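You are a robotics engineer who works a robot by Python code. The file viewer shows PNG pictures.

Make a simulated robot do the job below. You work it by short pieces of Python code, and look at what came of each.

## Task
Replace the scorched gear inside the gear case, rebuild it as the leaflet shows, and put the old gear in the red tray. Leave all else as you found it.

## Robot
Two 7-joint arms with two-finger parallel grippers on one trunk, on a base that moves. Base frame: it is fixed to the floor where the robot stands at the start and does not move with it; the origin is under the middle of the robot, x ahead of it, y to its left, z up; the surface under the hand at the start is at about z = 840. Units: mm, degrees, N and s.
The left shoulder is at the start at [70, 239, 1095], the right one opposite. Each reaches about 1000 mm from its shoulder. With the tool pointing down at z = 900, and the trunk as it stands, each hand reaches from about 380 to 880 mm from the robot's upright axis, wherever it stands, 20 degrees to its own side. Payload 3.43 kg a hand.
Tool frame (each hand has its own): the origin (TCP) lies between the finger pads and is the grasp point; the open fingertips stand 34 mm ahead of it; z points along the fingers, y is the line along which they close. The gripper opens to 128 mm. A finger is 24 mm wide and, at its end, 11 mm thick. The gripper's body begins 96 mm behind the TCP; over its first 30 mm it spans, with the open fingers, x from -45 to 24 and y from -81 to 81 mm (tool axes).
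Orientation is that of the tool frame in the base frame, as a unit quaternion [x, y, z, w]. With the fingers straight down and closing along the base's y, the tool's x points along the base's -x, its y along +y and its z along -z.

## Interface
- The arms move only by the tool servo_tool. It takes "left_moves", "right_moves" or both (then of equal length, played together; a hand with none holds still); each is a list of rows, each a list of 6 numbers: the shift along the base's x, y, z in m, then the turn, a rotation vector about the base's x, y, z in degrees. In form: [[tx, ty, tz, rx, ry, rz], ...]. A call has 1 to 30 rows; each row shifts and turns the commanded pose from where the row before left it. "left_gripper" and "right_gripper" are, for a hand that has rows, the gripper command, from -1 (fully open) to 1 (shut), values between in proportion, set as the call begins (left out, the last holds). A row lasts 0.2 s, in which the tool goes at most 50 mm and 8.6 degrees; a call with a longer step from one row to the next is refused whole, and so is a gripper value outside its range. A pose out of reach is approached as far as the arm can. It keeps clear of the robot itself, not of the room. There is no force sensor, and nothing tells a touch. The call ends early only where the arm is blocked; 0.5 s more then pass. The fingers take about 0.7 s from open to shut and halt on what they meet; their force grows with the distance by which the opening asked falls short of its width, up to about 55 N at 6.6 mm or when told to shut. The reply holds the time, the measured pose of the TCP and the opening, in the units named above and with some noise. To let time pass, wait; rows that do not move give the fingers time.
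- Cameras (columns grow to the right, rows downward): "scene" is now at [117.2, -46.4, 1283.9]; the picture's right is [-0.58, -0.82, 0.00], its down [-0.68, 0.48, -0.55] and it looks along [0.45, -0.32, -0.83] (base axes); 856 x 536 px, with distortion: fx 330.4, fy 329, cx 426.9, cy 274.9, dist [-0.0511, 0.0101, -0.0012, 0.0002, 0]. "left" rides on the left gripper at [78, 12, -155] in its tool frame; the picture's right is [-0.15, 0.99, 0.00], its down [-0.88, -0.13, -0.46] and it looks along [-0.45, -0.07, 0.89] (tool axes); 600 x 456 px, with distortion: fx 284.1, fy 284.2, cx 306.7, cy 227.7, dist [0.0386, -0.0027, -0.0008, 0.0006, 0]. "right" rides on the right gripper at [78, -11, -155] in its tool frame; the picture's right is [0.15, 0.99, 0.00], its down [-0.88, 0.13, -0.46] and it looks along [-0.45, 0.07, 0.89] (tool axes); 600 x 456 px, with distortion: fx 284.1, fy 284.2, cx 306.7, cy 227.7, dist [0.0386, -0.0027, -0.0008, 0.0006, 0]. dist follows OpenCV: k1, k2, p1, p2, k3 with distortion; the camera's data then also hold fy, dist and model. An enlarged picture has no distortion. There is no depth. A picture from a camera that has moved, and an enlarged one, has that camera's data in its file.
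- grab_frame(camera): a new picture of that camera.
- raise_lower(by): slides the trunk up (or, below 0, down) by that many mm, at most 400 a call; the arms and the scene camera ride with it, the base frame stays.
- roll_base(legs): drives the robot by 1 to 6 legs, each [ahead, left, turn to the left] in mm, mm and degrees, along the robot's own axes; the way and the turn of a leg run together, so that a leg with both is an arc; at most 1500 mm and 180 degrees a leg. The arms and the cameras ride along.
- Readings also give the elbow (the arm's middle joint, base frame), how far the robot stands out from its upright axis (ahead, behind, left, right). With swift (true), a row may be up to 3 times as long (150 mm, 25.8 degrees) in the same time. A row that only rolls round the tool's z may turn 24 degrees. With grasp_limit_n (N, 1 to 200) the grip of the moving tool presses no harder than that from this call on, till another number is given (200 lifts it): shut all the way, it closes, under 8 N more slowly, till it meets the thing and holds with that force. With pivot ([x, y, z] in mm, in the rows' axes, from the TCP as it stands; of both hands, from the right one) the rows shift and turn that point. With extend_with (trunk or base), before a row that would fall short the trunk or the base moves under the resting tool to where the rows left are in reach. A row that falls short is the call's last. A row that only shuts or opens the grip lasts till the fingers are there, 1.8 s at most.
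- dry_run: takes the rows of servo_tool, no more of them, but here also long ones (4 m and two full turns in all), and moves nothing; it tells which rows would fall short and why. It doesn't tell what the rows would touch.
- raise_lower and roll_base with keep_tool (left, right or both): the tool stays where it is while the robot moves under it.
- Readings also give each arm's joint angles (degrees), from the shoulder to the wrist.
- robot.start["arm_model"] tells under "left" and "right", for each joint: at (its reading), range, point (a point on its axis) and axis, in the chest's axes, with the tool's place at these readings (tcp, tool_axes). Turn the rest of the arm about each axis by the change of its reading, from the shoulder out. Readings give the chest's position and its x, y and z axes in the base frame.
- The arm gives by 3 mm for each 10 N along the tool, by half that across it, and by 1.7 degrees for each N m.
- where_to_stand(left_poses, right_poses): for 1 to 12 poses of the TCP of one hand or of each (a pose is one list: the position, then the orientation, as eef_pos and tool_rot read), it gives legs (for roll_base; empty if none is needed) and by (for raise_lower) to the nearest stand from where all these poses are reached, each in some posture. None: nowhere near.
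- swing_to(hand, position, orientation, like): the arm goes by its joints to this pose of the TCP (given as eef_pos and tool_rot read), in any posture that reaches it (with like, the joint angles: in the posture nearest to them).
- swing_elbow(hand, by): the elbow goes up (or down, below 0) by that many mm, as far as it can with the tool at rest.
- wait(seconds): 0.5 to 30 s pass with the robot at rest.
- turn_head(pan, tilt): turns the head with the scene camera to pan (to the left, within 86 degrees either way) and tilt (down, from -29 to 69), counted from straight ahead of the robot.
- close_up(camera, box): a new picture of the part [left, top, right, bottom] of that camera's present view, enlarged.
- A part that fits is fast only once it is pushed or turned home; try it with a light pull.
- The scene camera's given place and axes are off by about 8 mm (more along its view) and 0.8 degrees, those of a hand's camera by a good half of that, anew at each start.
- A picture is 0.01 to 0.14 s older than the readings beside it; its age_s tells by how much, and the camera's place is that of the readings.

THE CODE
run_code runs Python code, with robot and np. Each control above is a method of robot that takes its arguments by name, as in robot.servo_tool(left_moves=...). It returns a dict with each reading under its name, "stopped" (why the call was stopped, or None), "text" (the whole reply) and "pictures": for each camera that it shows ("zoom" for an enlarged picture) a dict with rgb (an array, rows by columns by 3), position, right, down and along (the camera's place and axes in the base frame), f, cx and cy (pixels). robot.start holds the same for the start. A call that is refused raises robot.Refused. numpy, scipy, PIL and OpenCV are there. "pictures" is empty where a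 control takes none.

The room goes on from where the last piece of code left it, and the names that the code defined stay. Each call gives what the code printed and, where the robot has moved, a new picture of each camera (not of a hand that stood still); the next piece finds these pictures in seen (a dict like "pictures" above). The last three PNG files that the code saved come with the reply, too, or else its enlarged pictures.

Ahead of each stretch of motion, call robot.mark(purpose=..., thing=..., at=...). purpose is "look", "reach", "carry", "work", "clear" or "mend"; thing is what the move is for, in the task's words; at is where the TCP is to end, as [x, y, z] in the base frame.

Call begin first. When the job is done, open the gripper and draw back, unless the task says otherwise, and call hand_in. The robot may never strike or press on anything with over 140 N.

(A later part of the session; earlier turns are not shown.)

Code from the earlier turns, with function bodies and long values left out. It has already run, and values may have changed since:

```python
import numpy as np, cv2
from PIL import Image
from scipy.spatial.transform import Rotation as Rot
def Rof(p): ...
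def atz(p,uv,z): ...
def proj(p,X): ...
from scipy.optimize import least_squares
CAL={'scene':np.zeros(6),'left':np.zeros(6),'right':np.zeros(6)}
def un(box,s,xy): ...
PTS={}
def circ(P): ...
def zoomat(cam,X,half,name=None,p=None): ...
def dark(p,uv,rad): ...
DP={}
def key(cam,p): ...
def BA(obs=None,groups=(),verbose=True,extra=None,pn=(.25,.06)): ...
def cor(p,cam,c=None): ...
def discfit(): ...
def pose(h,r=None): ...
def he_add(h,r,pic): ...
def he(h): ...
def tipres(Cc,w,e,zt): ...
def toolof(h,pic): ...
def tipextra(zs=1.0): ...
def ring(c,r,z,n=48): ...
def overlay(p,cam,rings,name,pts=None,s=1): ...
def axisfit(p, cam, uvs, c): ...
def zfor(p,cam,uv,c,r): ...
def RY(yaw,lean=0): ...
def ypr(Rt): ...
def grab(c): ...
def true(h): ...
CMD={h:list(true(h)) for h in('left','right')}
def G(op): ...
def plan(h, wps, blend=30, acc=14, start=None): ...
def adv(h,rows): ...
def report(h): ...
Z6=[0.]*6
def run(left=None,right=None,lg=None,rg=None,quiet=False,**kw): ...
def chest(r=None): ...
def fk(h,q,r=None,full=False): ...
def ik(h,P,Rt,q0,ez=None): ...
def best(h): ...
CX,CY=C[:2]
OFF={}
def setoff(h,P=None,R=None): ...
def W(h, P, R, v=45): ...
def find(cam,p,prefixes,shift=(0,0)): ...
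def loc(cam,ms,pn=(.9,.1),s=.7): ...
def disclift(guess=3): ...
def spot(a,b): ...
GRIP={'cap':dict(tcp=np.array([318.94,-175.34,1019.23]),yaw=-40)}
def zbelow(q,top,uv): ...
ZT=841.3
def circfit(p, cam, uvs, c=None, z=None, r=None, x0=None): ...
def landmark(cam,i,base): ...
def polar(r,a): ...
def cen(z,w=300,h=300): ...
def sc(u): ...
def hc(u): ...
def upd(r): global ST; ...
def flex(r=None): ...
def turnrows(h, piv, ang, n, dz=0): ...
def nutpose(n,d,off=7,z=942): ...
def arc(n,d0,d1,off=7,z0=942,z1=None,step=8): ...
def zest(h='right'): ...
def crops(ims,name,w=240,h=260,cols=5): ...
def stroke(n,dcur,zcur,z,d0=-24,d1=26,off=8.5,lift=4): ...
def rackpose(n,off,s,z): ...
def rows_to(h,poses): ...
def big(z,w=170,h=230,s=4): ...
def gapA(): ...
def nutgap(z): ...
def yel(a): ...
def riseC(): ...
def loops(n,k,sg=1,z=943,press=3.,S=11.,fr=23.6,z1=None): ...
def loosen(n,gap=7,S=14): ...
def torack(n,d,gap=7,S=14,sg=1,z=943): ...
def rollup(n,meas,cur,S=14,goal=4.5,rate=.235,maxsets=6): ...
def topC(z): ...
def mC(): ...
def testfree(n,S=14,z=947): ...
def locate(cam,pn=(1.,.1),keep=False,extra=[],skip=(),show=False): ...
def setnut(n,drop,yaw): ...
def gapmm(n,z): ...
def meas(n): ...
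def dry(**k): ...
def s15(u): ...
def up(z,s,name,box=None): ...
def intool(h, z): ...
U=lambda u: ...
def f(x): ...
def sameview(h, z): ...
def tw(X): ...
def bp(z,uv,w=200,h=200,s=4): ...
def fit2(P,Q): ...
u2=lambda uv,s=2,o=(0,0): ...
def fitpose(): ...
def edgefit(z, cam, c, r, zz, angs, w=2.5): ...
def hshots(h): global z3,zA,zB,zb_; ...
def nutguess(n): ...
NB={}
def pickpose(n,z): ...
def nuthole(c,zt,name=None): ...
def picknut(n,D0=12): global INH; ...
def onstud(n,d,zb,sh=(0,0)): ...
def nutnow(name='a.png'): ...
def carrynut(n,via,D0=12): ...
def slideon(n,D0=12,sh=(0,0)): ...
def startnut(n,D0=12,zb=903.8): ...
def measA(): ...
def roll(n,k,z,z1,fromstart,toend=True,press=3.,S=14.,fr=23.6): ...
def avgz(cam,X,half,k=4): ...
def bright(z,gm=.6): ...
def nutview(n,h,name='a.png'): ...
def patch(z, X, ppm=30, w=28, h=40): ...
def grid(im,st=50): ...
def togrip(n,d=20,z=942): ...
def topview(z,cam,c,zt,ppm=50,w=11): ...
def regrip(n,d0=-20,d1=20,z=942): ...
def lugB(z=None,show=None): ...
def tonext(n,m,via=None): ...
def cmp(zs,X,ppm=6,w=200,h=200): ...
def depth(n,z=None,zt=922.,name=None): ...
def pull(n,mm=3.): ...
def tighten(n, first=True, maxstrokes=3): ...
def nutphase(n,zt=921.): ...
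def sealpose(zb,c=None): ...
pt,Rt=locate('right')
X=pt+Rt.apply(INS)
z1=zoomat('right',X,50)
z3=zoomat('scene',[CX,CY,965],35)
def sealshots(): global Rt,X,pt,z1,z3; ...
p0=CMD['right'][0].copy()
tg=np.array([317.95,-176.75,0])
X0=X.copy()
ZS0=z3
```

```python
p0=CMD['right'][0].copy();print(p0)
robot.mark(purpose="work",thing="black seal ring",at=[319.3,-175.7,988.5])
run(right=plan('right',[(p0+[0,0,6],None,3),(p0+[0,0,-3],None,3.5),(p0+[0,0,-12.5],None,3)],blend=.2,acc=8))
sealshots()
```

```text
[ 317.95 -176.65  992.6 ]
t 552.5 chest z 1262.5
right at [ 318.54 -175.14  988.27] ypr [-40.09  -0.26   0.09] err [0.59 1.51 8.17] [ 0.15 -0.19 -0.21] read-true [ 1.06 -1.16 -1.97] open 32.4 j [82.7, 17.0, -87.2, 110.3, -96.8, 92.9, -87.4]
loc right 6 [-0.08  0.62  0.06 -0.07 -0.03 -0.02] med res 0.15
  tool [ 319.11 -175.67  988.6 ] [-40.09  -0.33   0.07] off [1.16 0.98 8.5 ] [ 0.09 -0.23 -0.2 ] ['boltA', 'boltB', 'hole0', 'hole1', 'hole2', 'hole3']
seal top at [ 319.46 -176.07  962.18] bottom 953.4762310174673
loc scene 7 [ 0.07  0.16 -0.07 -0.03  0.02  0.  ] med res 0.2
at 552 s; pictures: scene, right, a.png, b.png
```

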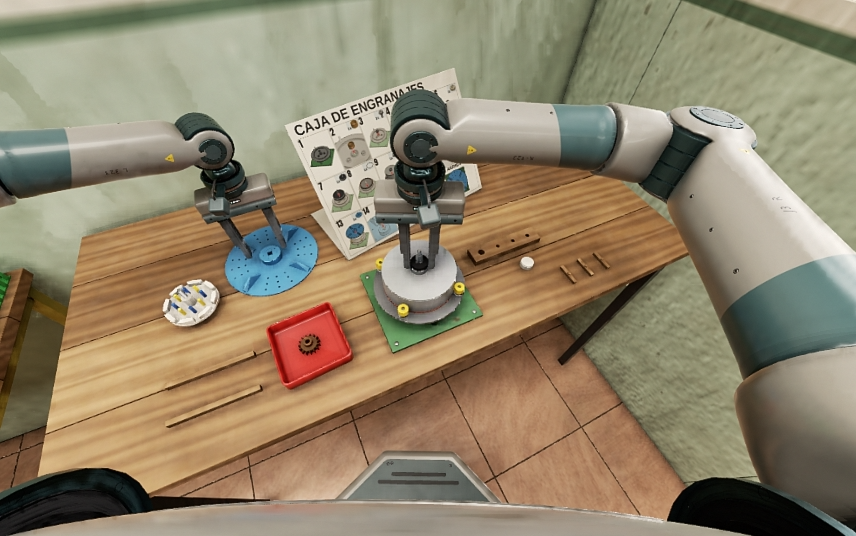

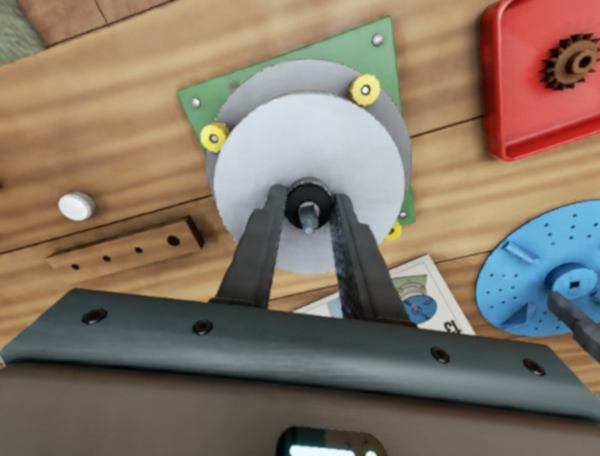

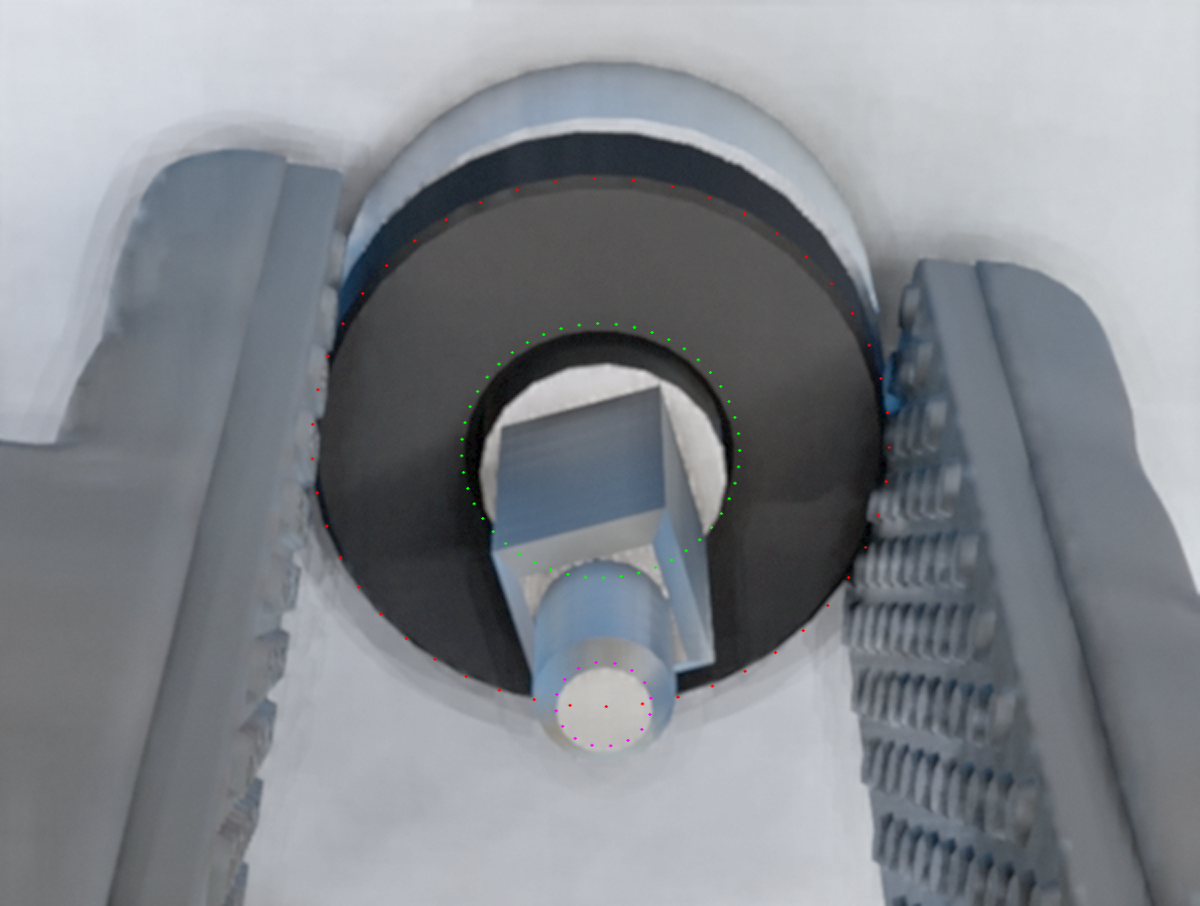

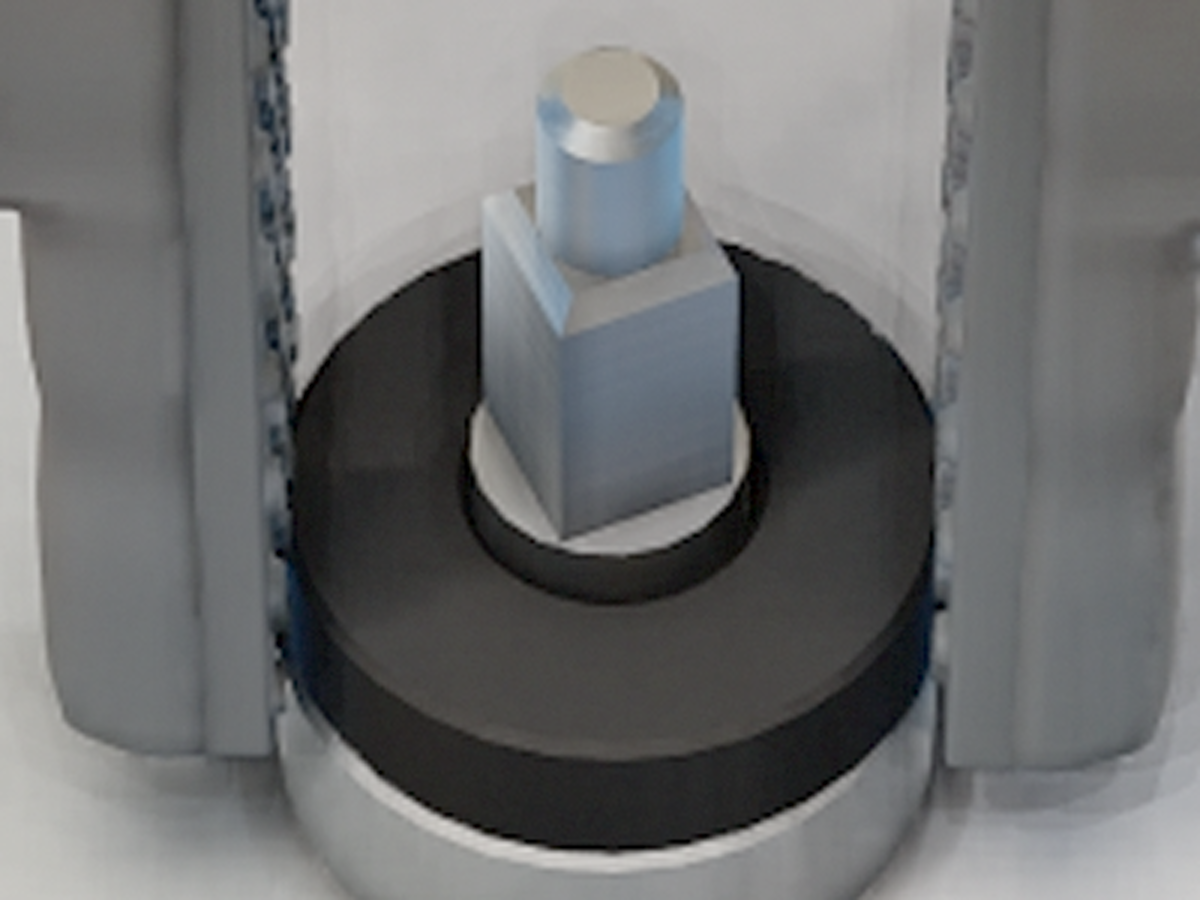

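```python
zd=zoomat('left',[612,25,858],50);up(zd,2,'a.png')
g=GRIP['disc'];up(g['img'],2,'b.png');print(g['tcp'],ypr(g['R']),true('left')[0],ypr(true('left')[1]),g['img']['f'])
```

```text
[ 318.26 -175.43 1005.76] [-14.76  -0.09   0.28] [612.54  25.76 907.3 ] [-15.25  -0.13  -0.15] 533.8
at 552 s; pictures: a.png, b.png
```

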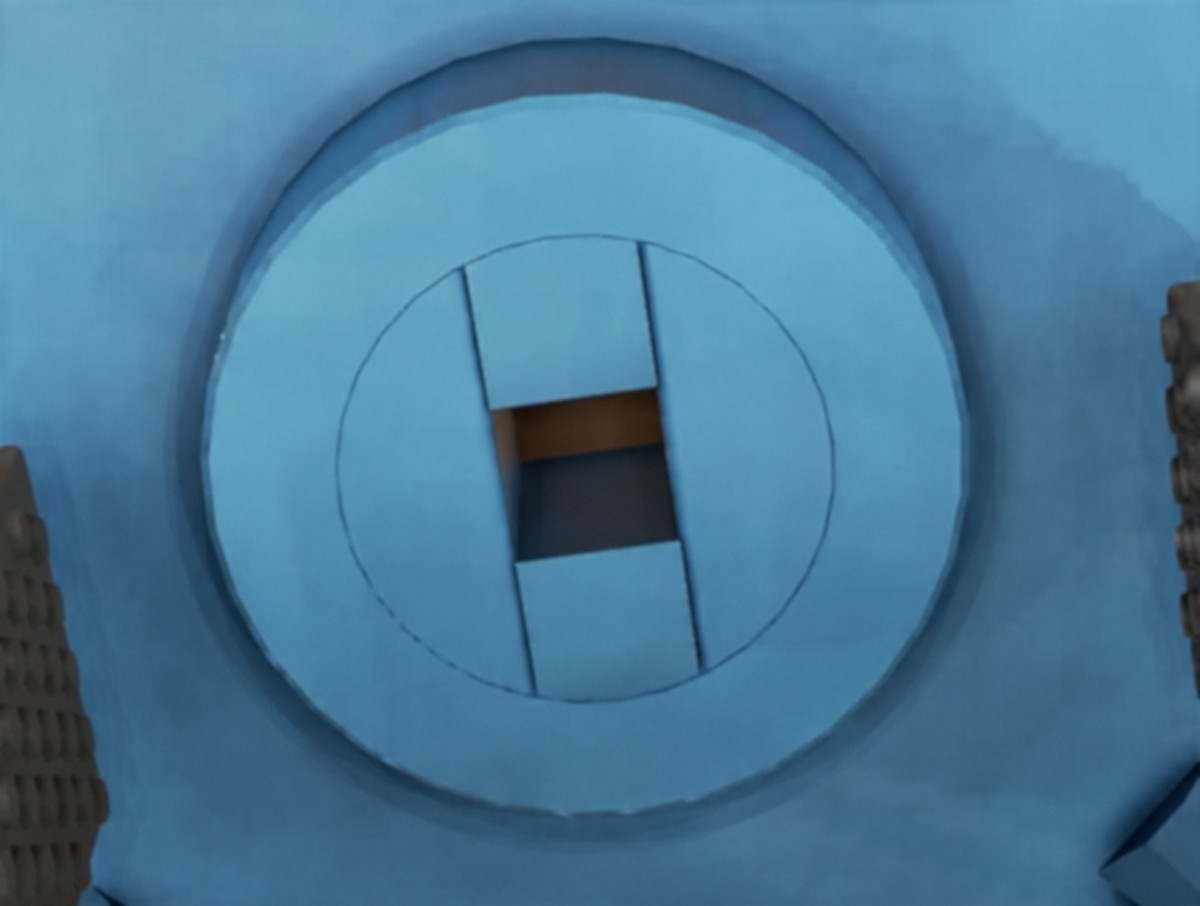

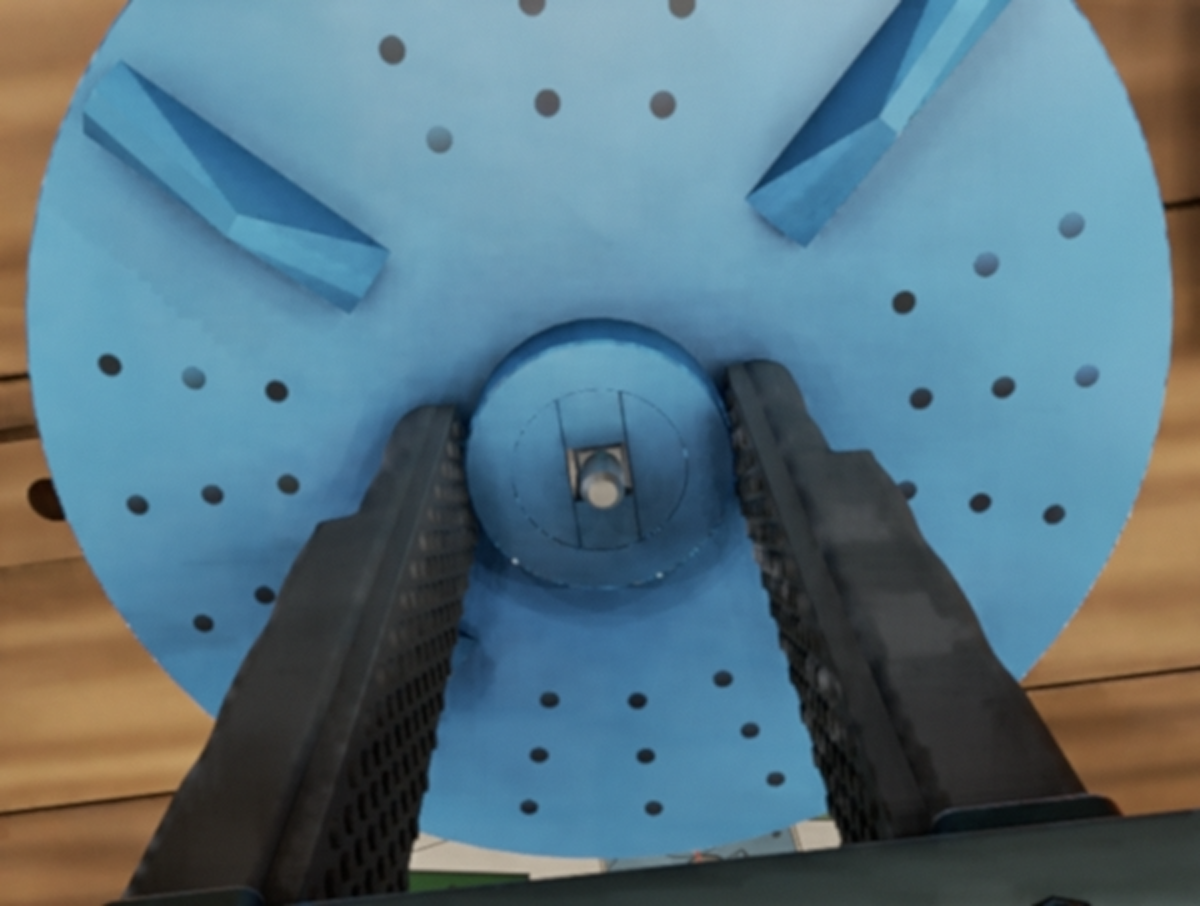

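```python
qd=cor(zd,'left');HT=ZT+17.3
sq=np.array([atz(qd,u2(p),HT) for p in[(492,409),(658,386),(682,541),(517,563)]]);cd=sq.mean(0);print(cd,[round(float(np.degrees(np.arctan2(*(sq[(i+1)%4]-sq[i])[1::-1]))),1) for i in range(4)],[np.linalg.norm(sq[i]-sq[i-1]).round(2) for i in range(4)])
ch=circfit(zd,'left',[u2(p) for p in[(590,94),(203,460),(968,450),(585,816),(310,200),(865,190),(310,715),(860,712)]],z=HT)
setoff('left')
p0=CMD['right'][0].copy();robot.mark(purpose="clear",thing="black seal ring",at=[319,-176,1045])
run(right=[[0,0,.004,0,0,0],[0,0,.0035,0,0,0]],quiet=True);run(right=[Z6],rg=44,quiet=True)
OFF['right']=(np.array([.6,.8,-.6]),Rot.from_rotvec([.08,.25,-.05],degrees=True));K_=np.array([*NB['cap'],0]);R=RY(-40)
rr=plan('right',[(p0+[0,0,68],None,28),W('right',K_+[12,32,1020],R),W('right',K_+[0,0,902],R,24)],blend=[14,45])
ll=plan('left',[W('left',[cd[0],cd[1],881.2],RY(-15.05),7)])
if dry(right=rr,left=ll):
    robot.mark(purpose="reach",thing="blue disc",at=[cd[0],cd[1],881.2]);run(right=rr,left=ll)
    run(left=[Z6],lg=0)
    zd=zoomat('left',[cd[0],cd[1],HT],50);up(zd,2,'a.png')
    locate('scene');ZS2=zoomat('scene',[CX,CY,965],35);up(bright(ZS2,.7),3,'b.png',[228,118,628,418])
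    locate('right');z1=zoomat('right',K_+[0,0,853],50);overlay(z1,'right',[ring(K_,15,852.8),ring(K_,13.5,853.8)],'c.png',s=2)
```

```text
[612.85  23.72 858.6 ] [74.7, -14.7, -105.4, 164.4] [np.float64(10.33), np.float64(10.31), np.float64(10.35), np.float64(10.47)]
c [612.68  23.74] z 858.60 r 23.99 res 0.50
off left [-0.26  3.86  0.1 ] [-0.12  0.02 -0.2 ]
every row is in reach
t 557.1 chest z 1259.8
left at [612.54  24.28 882.17] ypr [-14.72   0.04  -0.1 ] err [-0.57  4.42  1.07] [-0.21  0.08  0.13] read-true [ 0.86  1.12 -1.97] open 64.0 j [84.6, 52.5, -104.1, 98.2, -96.3, 72.0, -107.2]
right at [ 228.02 -420.97  899.52] ypr [-40.11  -0.08   0.07] err [ 0.78  0.13 -3.08] [ 0.09  0.14 -0.16] read-true [-0.92 -0.13  0.28] open 43.5 j [75.4, 43.7, -87.9, 102.7, -102.3, 84.4, -120.9]
t 558.3 chest z 1259.8
left at [612.47  24.03 881.94] ypr [-14.65   0.13  -0.06] err [-0.64  4.18  0.84] [-0.15  0.15  0.2 ] read-true [ 0.83  1.07 -1.94] open 47.0 j [84.6, 52.4, -104.1, 98.1, -96.2, 72.1, -107.2]
loc scene 6 [ 0.07  0.18 -0.08 -0.03  0.02 -0.  ] med res 0.21
loc right 5 [ 0.31 -0.17 -1.25 -0.   -0.01 -0.13] med res 0.37
  tool [ 227.55 -420.4   900.57] [-40.02  -0.1    0.  ] off [ 0.3   0.7  -2.03] [ 0.02  0.18 -0.07] ['boltB', 'boltC', 'hole0', 'hole2', 'hole3']
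at 558 s; pictures: scene, right, left, a.png, b.png, c.png
```

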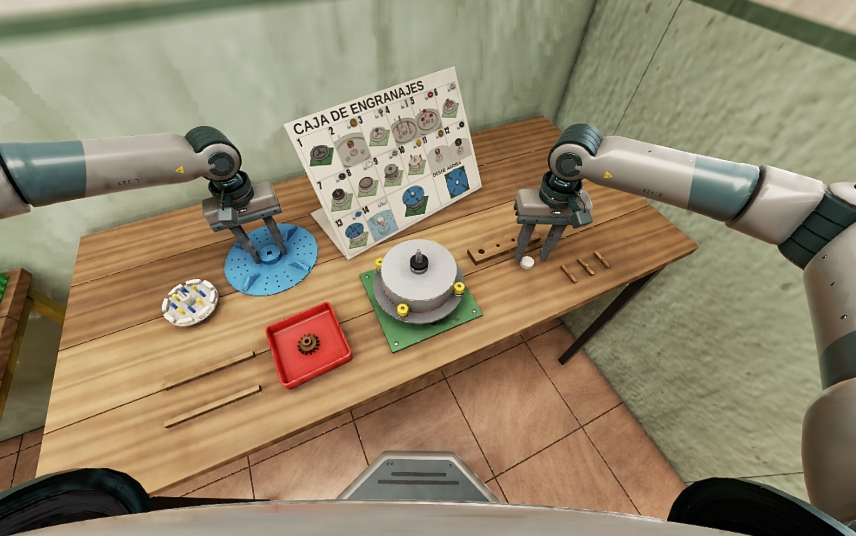

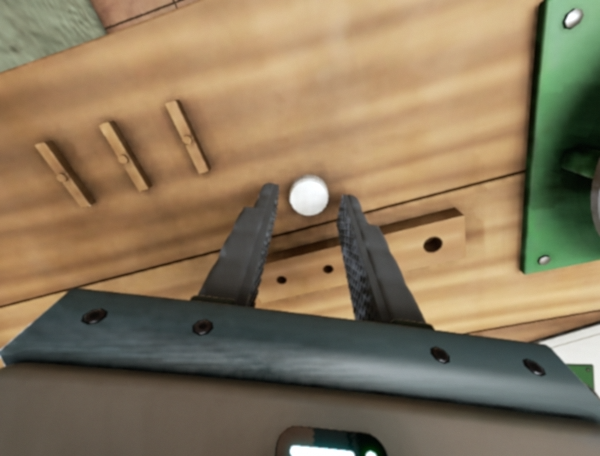

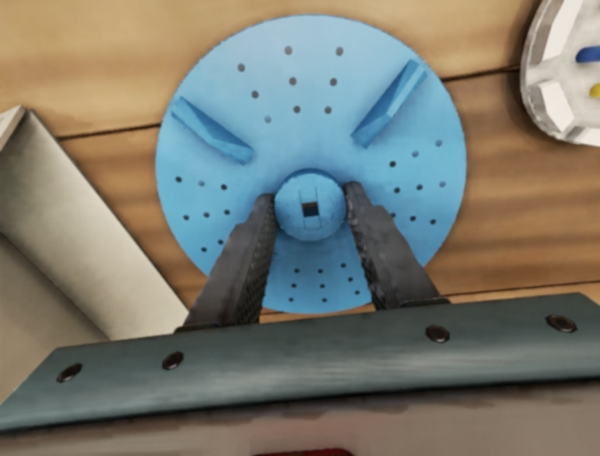

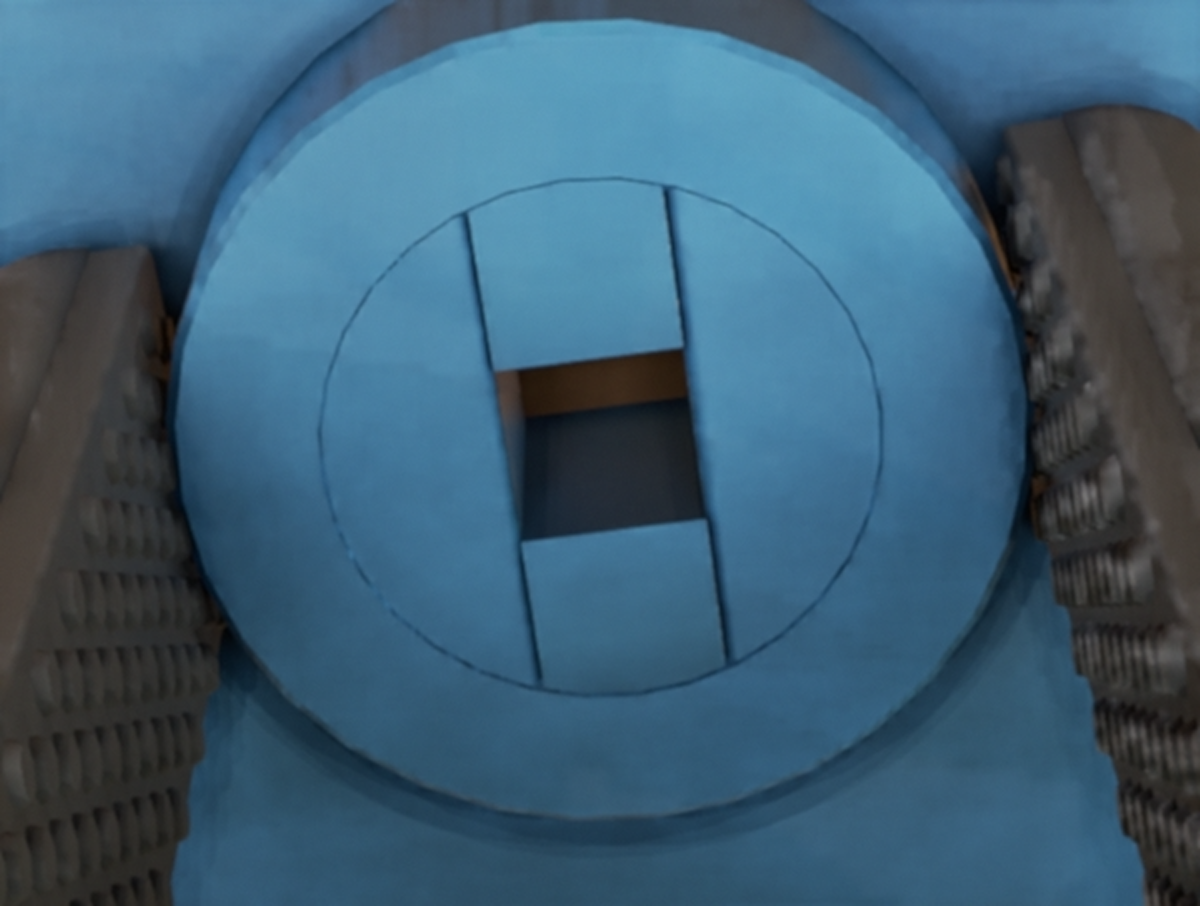

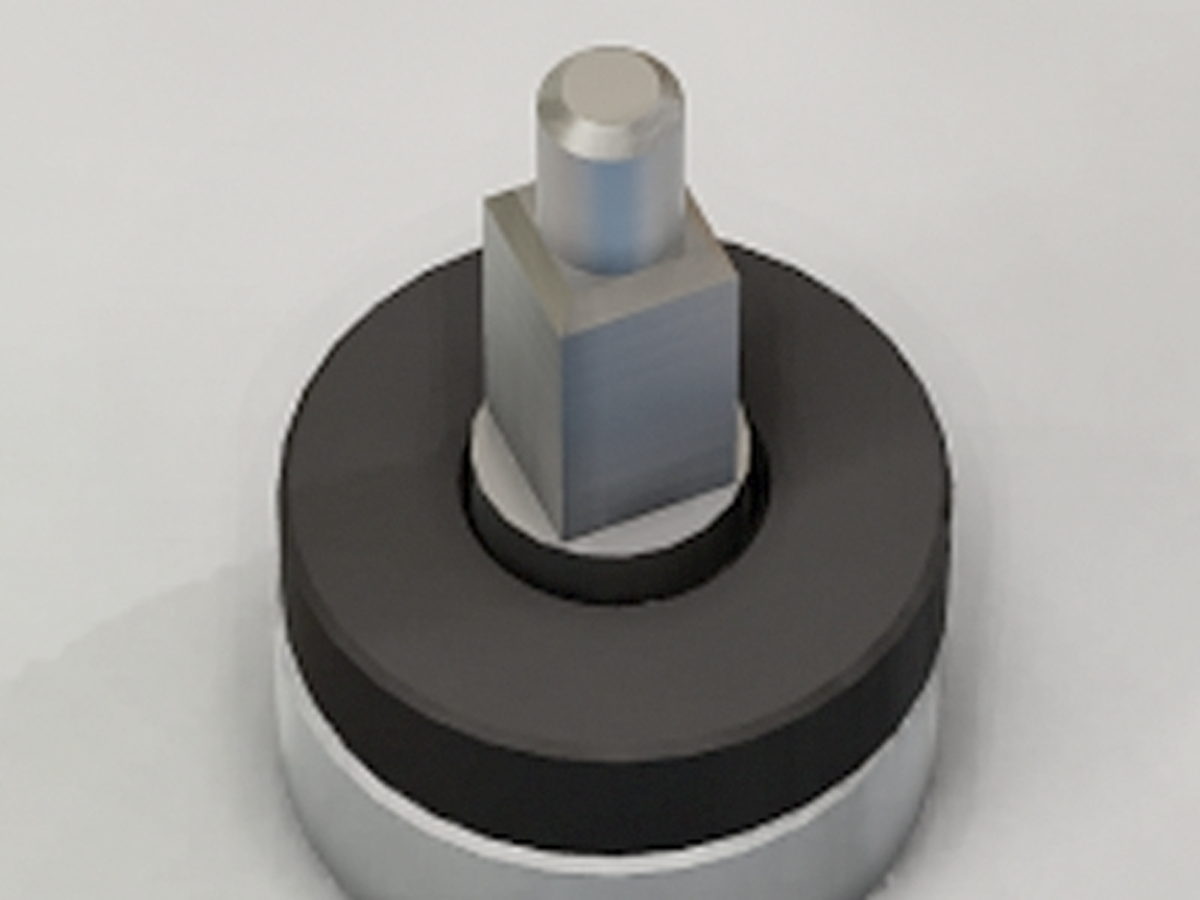

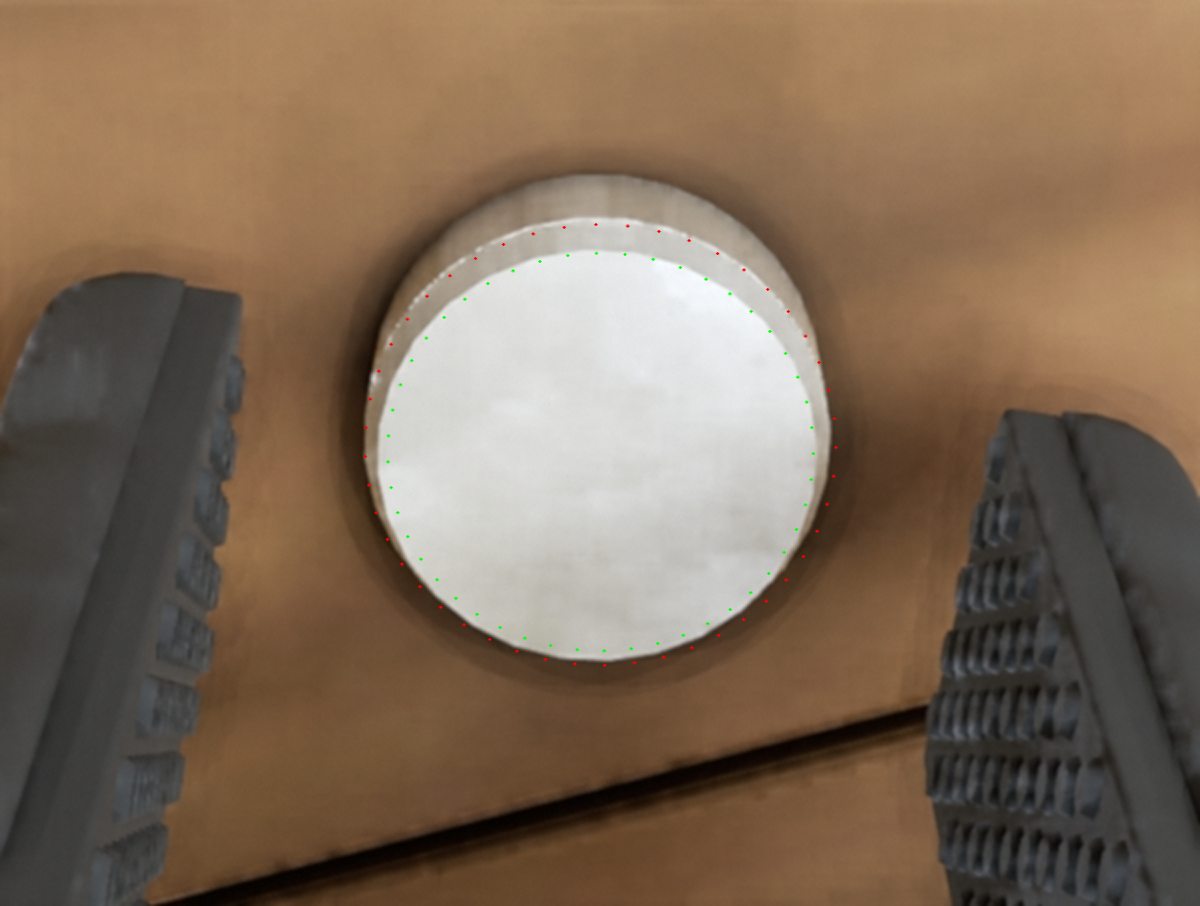

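```python
import inspect
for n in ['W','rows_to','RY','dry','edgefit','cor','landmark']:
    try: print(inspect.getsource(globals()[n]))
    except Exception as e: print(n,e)
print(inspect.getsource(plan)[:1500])
for c in ['scene','left','right']:
    Image.fromarray(grab(c)['rgb']).save(c+'.png')
print(GRIP['disc']['tcp'],ypr(GRIP['disc']['R']),GRIP['disc']['cmd'][0] if isinstance(GRIP['disc']['cmd'],(list,tuple)) else GRIP['disc']['cmd'])
```

```text
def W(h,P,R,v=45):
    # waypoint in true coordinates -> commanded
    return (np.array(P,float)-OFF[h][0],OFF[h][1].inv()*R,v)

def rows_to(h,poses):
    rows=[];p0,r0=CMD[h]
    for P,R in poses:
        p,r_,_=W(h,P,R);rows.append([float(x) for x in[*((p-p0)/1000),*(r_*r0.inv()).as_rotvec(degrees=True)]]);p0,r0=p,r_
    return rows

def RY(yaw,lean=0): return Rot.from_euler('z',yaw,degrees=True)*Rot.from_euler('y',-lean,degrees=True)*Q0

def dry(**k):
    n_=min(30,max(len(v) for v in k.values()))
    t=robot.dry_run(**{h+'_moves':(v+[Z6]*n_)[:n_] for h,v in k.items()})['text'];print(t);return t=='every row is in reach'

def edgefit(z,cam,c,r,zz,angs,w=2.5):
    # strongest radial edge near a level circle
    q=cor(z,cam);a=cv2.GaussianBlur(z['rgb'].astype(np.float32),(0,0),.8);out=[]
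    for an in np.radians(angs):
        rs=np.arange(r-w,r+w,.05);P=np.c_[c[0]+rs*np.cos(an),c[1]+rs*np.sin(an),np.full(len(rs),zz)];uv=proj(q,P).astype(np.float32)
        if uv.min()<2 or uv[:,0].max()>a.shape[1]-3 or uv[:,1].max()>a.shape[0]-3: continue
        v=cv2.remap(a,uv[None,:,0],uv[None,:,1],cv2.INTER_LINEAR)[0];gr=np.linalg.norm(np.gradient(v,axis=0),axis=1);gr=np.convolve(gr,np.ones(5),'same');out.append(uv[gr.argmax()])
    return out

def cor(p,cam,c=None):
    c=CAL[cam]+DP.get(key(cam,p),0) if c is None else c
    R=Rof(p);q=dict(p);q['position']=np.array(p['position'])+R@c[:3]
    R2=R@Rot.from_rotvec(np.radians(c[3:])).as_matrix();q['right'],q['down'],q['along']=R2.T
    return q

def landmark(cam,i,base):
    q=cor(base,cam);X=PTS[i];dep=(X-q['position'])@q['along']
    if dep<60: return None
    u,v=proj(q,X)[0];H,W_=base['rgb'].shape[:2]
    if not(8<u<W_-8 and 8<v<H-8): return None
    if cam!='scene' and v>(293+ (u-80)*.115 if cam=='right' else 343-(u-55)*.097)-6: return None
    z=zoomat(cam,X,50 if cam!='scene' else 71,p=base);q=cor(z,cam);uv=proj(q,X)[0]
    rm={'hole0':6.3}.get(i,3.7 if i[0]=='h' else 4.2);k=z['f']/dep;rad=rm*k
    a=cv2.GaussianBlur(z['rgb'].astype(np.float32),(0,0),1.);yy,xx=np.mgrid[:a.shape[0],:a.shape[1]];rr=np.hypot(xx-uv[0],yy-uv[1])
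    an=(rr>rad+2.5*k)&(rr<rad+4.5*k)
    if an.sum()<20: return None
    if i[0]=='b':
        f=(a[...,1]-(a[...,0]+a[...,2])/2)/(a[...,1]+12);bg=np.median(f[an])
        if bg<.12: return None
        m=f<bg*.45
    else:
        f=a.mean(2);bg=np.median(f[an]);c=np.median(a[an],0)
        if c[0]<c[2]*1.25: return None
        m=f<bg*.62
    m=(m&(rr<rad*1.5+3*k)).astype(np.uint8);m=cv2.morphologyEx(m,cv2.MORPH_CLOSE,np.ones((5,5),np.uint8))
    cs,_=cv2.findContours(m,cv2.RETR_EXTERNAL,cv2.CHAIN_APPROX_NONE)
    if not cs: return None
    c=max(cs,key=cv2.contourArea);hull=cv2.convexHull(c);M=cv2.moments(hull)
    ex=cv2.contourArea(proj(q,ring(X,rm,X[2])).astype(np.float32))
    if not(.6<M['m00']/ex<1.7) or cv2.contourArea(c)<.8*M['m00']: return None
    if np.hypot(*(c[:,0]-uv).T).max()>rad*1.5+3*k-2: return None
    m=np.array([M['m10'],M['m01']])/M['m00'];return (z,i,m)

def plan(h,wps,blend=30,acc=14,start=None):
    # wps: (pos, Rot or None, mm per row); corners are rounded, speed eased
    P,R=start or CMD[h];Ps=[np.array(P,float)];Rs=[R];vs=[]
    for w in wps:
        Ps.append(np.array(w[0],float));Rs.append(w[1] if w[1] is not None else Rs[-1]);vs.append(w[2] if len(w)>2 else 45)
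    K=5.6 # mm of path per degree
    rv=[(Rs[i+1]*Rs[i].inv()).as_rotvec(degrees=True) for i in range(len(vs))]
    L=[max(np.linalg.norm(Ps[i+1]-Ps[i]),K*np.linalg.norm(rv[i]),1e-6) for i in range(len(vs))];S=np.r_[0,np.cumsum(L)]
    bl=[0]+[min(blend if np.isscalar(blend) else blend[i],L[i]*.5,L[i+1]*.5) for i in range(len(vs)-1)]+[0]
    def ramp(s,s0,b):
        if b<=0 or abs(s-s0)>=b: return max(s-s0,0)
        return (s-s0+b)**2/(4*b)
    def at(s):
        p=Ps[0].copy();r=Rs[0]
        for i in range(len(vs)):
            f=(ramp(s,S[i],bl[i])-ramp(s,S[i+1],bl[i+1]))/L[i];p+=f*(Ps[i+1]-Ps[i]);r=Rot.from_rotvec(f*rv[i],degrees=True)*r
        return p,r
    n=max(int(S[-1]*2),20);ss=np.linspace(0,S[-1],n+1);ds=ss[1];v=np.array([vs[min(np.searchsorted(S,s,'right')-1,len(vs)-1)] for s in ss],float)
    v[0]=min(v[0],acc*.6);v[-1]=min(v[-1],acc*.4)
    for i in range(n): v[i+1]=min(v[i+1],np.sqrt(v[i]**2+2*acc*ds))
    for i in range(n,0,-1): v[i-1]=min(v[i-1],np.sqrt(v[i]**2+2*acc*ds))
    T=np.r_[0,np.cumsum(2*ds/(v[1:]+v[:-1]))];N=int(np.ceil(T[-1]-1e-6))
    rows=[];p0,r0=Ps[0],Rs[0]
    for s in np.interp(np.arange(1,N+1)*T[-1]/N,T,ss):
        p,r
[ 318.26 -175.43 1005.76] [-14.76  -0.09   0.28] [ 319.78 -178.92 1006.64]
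at 558 s; pictures: scene.png, left.png, right.png
```

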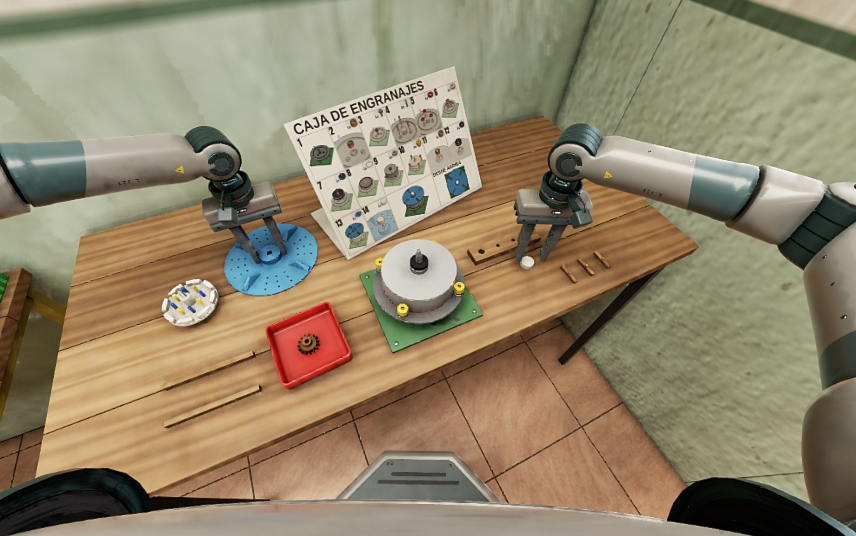

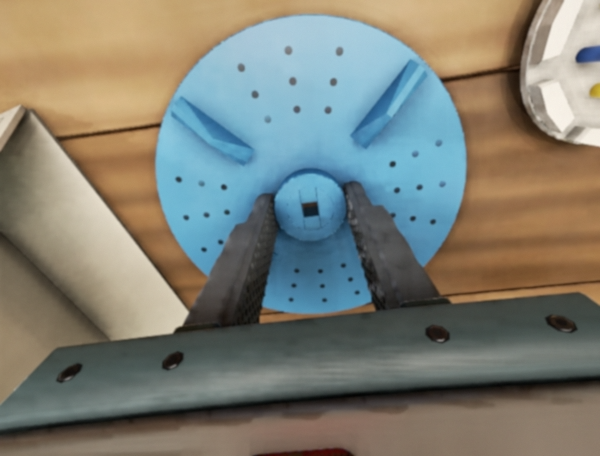

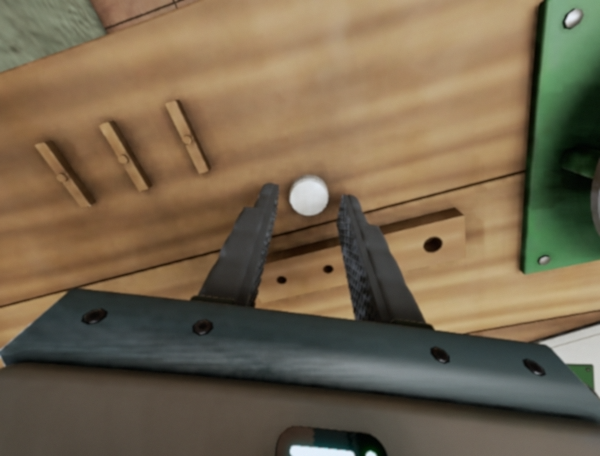

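```python
gi=GRIP['disc']['img'];print(type(gi), gi['rgb'].shape if isinstance(gi,dict) else np.shape(gi), gi.get('f') if isinstance(gi,dict) else None, gi.get('cx') if isinstance(gi,dict) else None, gi.get('cy') if isinstance(gi,dict) else None)
def cu(cam,box,k=3):
    zs=[robot.close_up(camera=cam,box=[float(x) for x in box])['pictures']['zoom'] for i in range(k)]
    z=dict(zs[0]);z['rgb']=np.mean([q['rgb'].astype(float) for q in zs],0).astype(np.uint8);return z
BXD=[260,170,360,246];BXW=[140,0,480,258]
d0=cu('left',BXD);d0w=cu('left',BXW);d0f=grab('left')
Image.fromarray(d0['rgb']).save('a.png')
Image.fromarray(gi['rgb'] if isinstance(gi,dict) else gi).save('b.png')
print(d0['rgb'].shape)
```

```text
<class 'dict'> (453, 600, 3) 533.8 292.4 267.4
(453, 600, 3)
at 558 s; pictures: a.png, b.png
```

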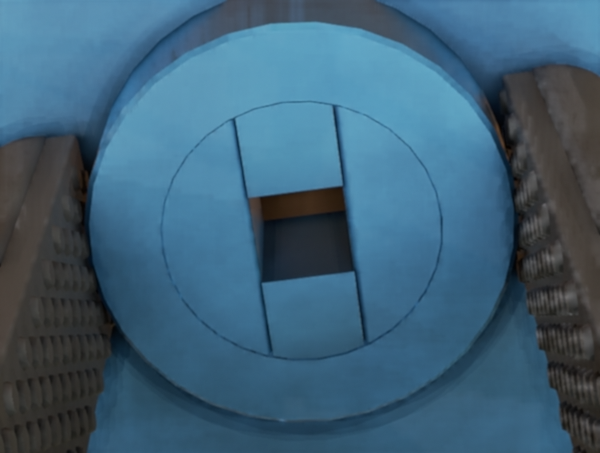

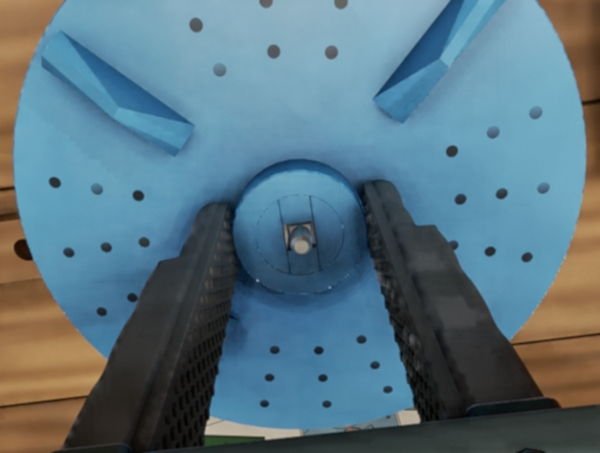

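```python
P0,R0=best('left');print(P0,ypr(R0))
hp=np.array([(247,197),(343,186),(355,272),(262,283)],float)
q=cor(d0,'left',DP.get(key('left',d0f),np.zeros(6))+CAL['left'])
Xh=np.array([atz(q,u,HT) for u in hp]);print(Xh,Xh.mean(0),np.linalg.norm(Xh-np.roll(Xh,1,0),axis=1))
hole_t=R0.inv().apply(Xh.mean(0)-P0);print('hole in tool',hole_t)
Rd=RY(-14.8)
wp=[W('left',(611,24,915),Rd,20),W('left',(465,5,1052),Rd,42),W('left',(335,-155,1060),Rd,42),W('left',(319.2,-175.6,1048),Rd,16)]
rows=plan('left',wp,blend=[25,60,15],acc=9);print(len(rows))
if dry(left=rows):
    robot.mark(purpose='carry',thing='blue disc',at=[319,-176,1048])
    run(left=rows)
    d1=cu('left',BXD);Image.fromarray(d1['rgb']).save('a.png')
```

```text
[612.47  24.03 881.94] [-14.65   0.13  -0.06]
[[605.98  20.16 858.6 ]
 [608.9   30.33 858.6 ]
 [618.99  27.68 858.6 ]
 [616.17  17.55 858.6 ]] [612.51  23.93 858.6 ] [10.52 10.58 10.44 10.52]
hole in tool [-0.11 -0.06 23.34]
16
every row is in reach
t 562.7 chest z 1260.0
left at [ 320.24 -177.38 1050.87] ypr [-14.73   0.11  -0.1 ] err [0.78 2.08 2.97] [-0.19  0.15 -0.13] read-true [-0.64  0.78 -3.17] open 47.0 j [99.0, 18.2, -96.7, 111.4, -83.6, 83.3, -62.0]
at 563 s; pictures: scene, left, a.png
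```

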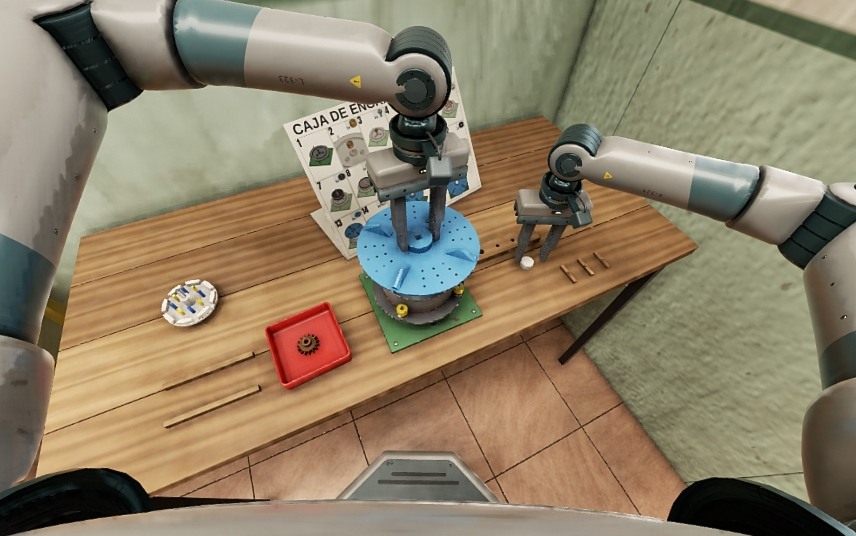

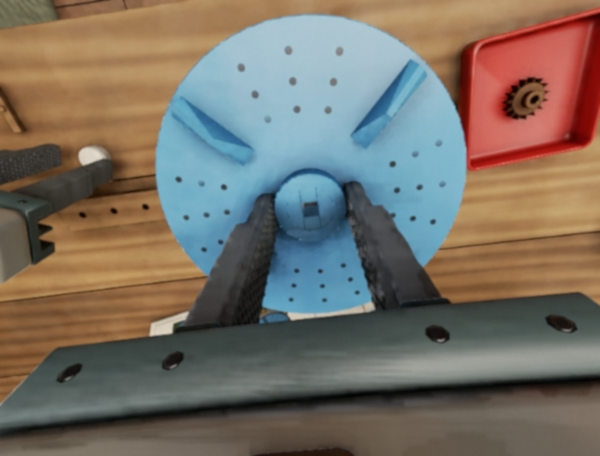

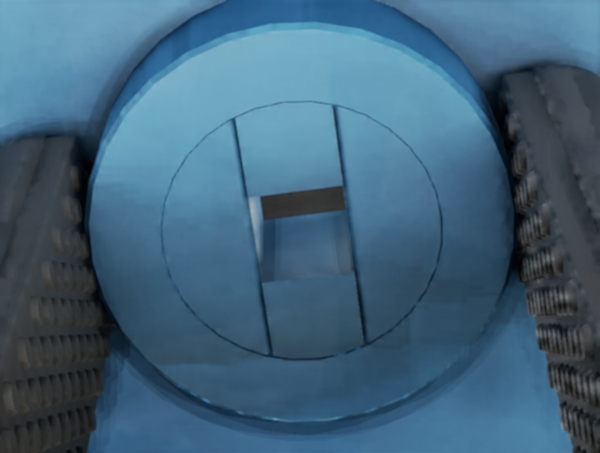

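```python
try:
    locate('left',show=True)
except Exception as e: print(e)
locate('scene',show=True)
Pb,Rb=best('left');print(Pb,ypr(Rb))
Xd=np.array([PTS[i] for i in PTS if i.startswith('disc')])
def discpose(guess,fixz=None):
    z=avgz('scene',np.r_[CX,CY,969+guess[2]],75);z['rgb']=z['rgb'].astype(np.uint8)
    q=cor(z,'scene');uv=proj(q,Xd+guess);ms=[(x,dark(z,u,6)) for x,u in zip(Xd,uv)];ms=[(x,m) for x,m in ms if m is not None]
    X=np.array([x for x,m in ms]);M=np.array([m for x,m in ms]);c=np.r_[CX,CY,0]
    def f(a):
        return (proj(q,Rot.from_euler('z',a[3],degrees=True).apply(X-c)+c+[a[0],a[1],a[2] if fixz is None else fixz])-M).ravel()
    s=least_squares(f,[*guess,0],loss='soft_l1',f_scale=.5);print('disc shift,turn',s.x,len(X),np.median(abs(s.fun)));
    overlay(z,'scene',[Xd+[s.x[0],s.x[1],s.x[2] if fixz is None else fixz]],'a.png',s=1.5)
    return s.x
discpose(np.array([1,-1,44.]))
for fz in (42,43,44,45): discpose(np.array([1,-1,44.]),fz)
```

```text
[('hole1', [-1.0, 1.4]), ('hole2', [-1.2, 1.3]), ('hole3', [-1.2, 1.3])]
loc left 3 [ 0.49 -0.86  0.28  0.05  0.05  0.03] med res 0.07
  tool [ 319.78 -176.5  1050.15] [-14.73   0.15  -0.04] off [0.31 2.96 2.26] [-0.12  0.17 -0.13] ['hole1', 'hole2', 'hole3']
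[('boltA', [-0.2, -0.8]), ('boltB', [-0.2, -0.7]), ('hole1', [-0.5, -0.6]), ('hole2', [-0.5, -0.4])]
loc scene 4 [ 0.07  0.16 -0.06 -0.03  0.02  0.  ] med res 0.24
[ 319.78 -176.5  1050.15] [-14.73   0.15  -0.04]
disc shift,turn [-0.14 -0.81 44.33 -0.2 ] 33 0.1402091097830862
disc shift,turn [ 1.31 -2.05 44.17 -0.2 ] 34 0.7369993771374084
disc shift,turn [ 0.69 -1.51 44.   -0.21] 34 0.4147841872276672
disc shift,turn [ 0.07 -0.98 44.   -0.21] 34 0.17458216830476658
disc shift,turn [-0.55 -0.47 42.7  -0.2 ] 33 0.25375411810158255
at 563 s; pictures: a.png
```

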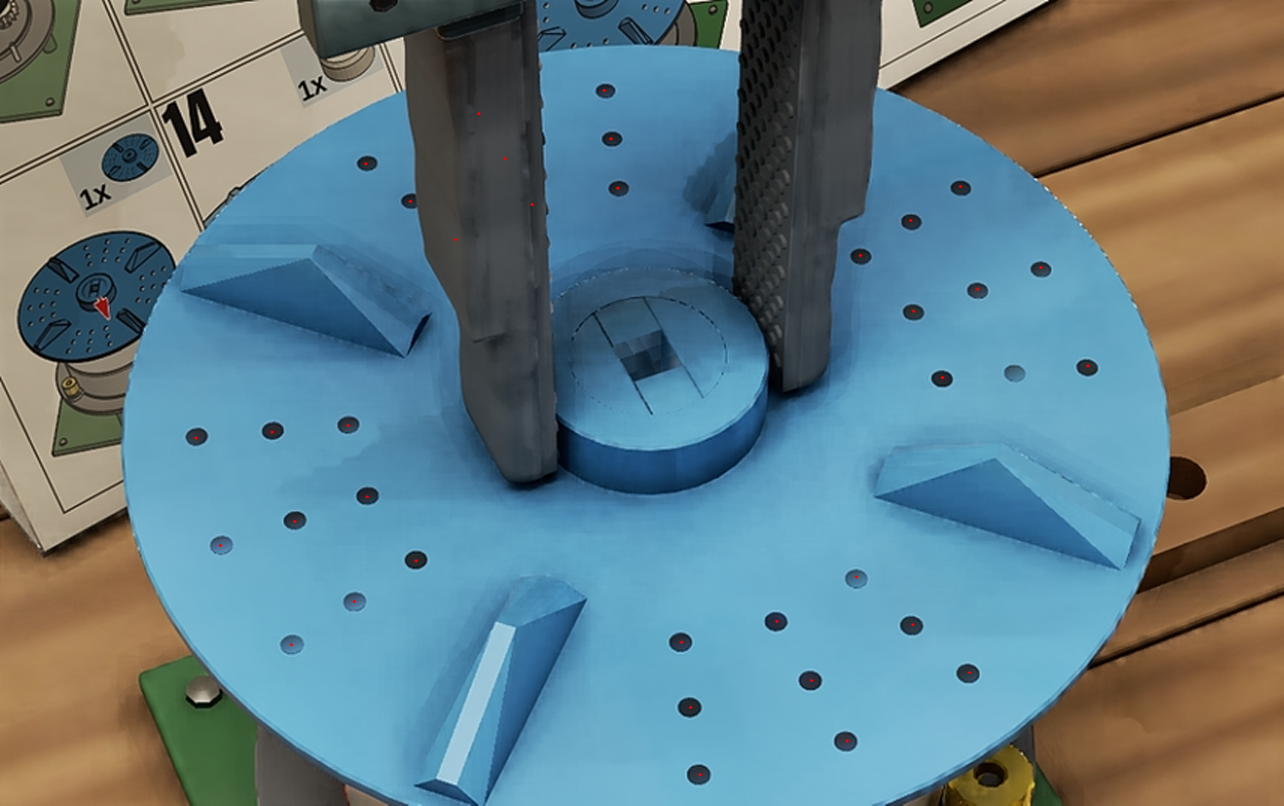

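```python
setoff('left',np.array([319.45,-176.55,1050.2]),Rb)
Rd=RY(-14.6)
robot.mark(purpose='carry',thing='blue disc',at=[319.4,-176,1006])
rows=plan('left',[W('left',(319.35,-176.0,1040),Rd,6),W('left',(319.35,-176.0,1021),Rd,4)],blend=3,acc=4);print(len(rows))
run(left=rows)
locate('left')
d2=cu('left',BXD);Image.fromarray(d2['rgb']).save('b.png')
discpose(np.array([0,0,15.]))
```

```text
off left [-0.01  2.91  2.3 ] [-0.12  0.17 -0.13]
7
t 564.6 chest z 1260.0
left at [ 319.82 -176.22 1019.07] ypr [-14.79   0.1   -0.  ] err [0.45 2.7  0.37] [-0.1   0.27 -0.32] read-true [ 0.28  1.52 -0.97] open 47.0 j [96.4, 18.2, -98.4, 111.7, -86.9, 81.8, -61.6]
loc left 3 [ 0.3   0.29  0.15 -0.02  0.02 -0.02] med res 0.1
  tool [ 320.31 -176.03 1019.1 ] [-14.76   0.08   0.01] off [0.95 2.88 0.4 ] [-0.1   0.25 -0.3 ] ['hole1', 'hole2', 'hole3']
disc shift,turn [ 1.03  0.49 14.31 -0.21] 33 0.1948858317764035
at 565 s; pictures: scene, left, b.png, a.png
```

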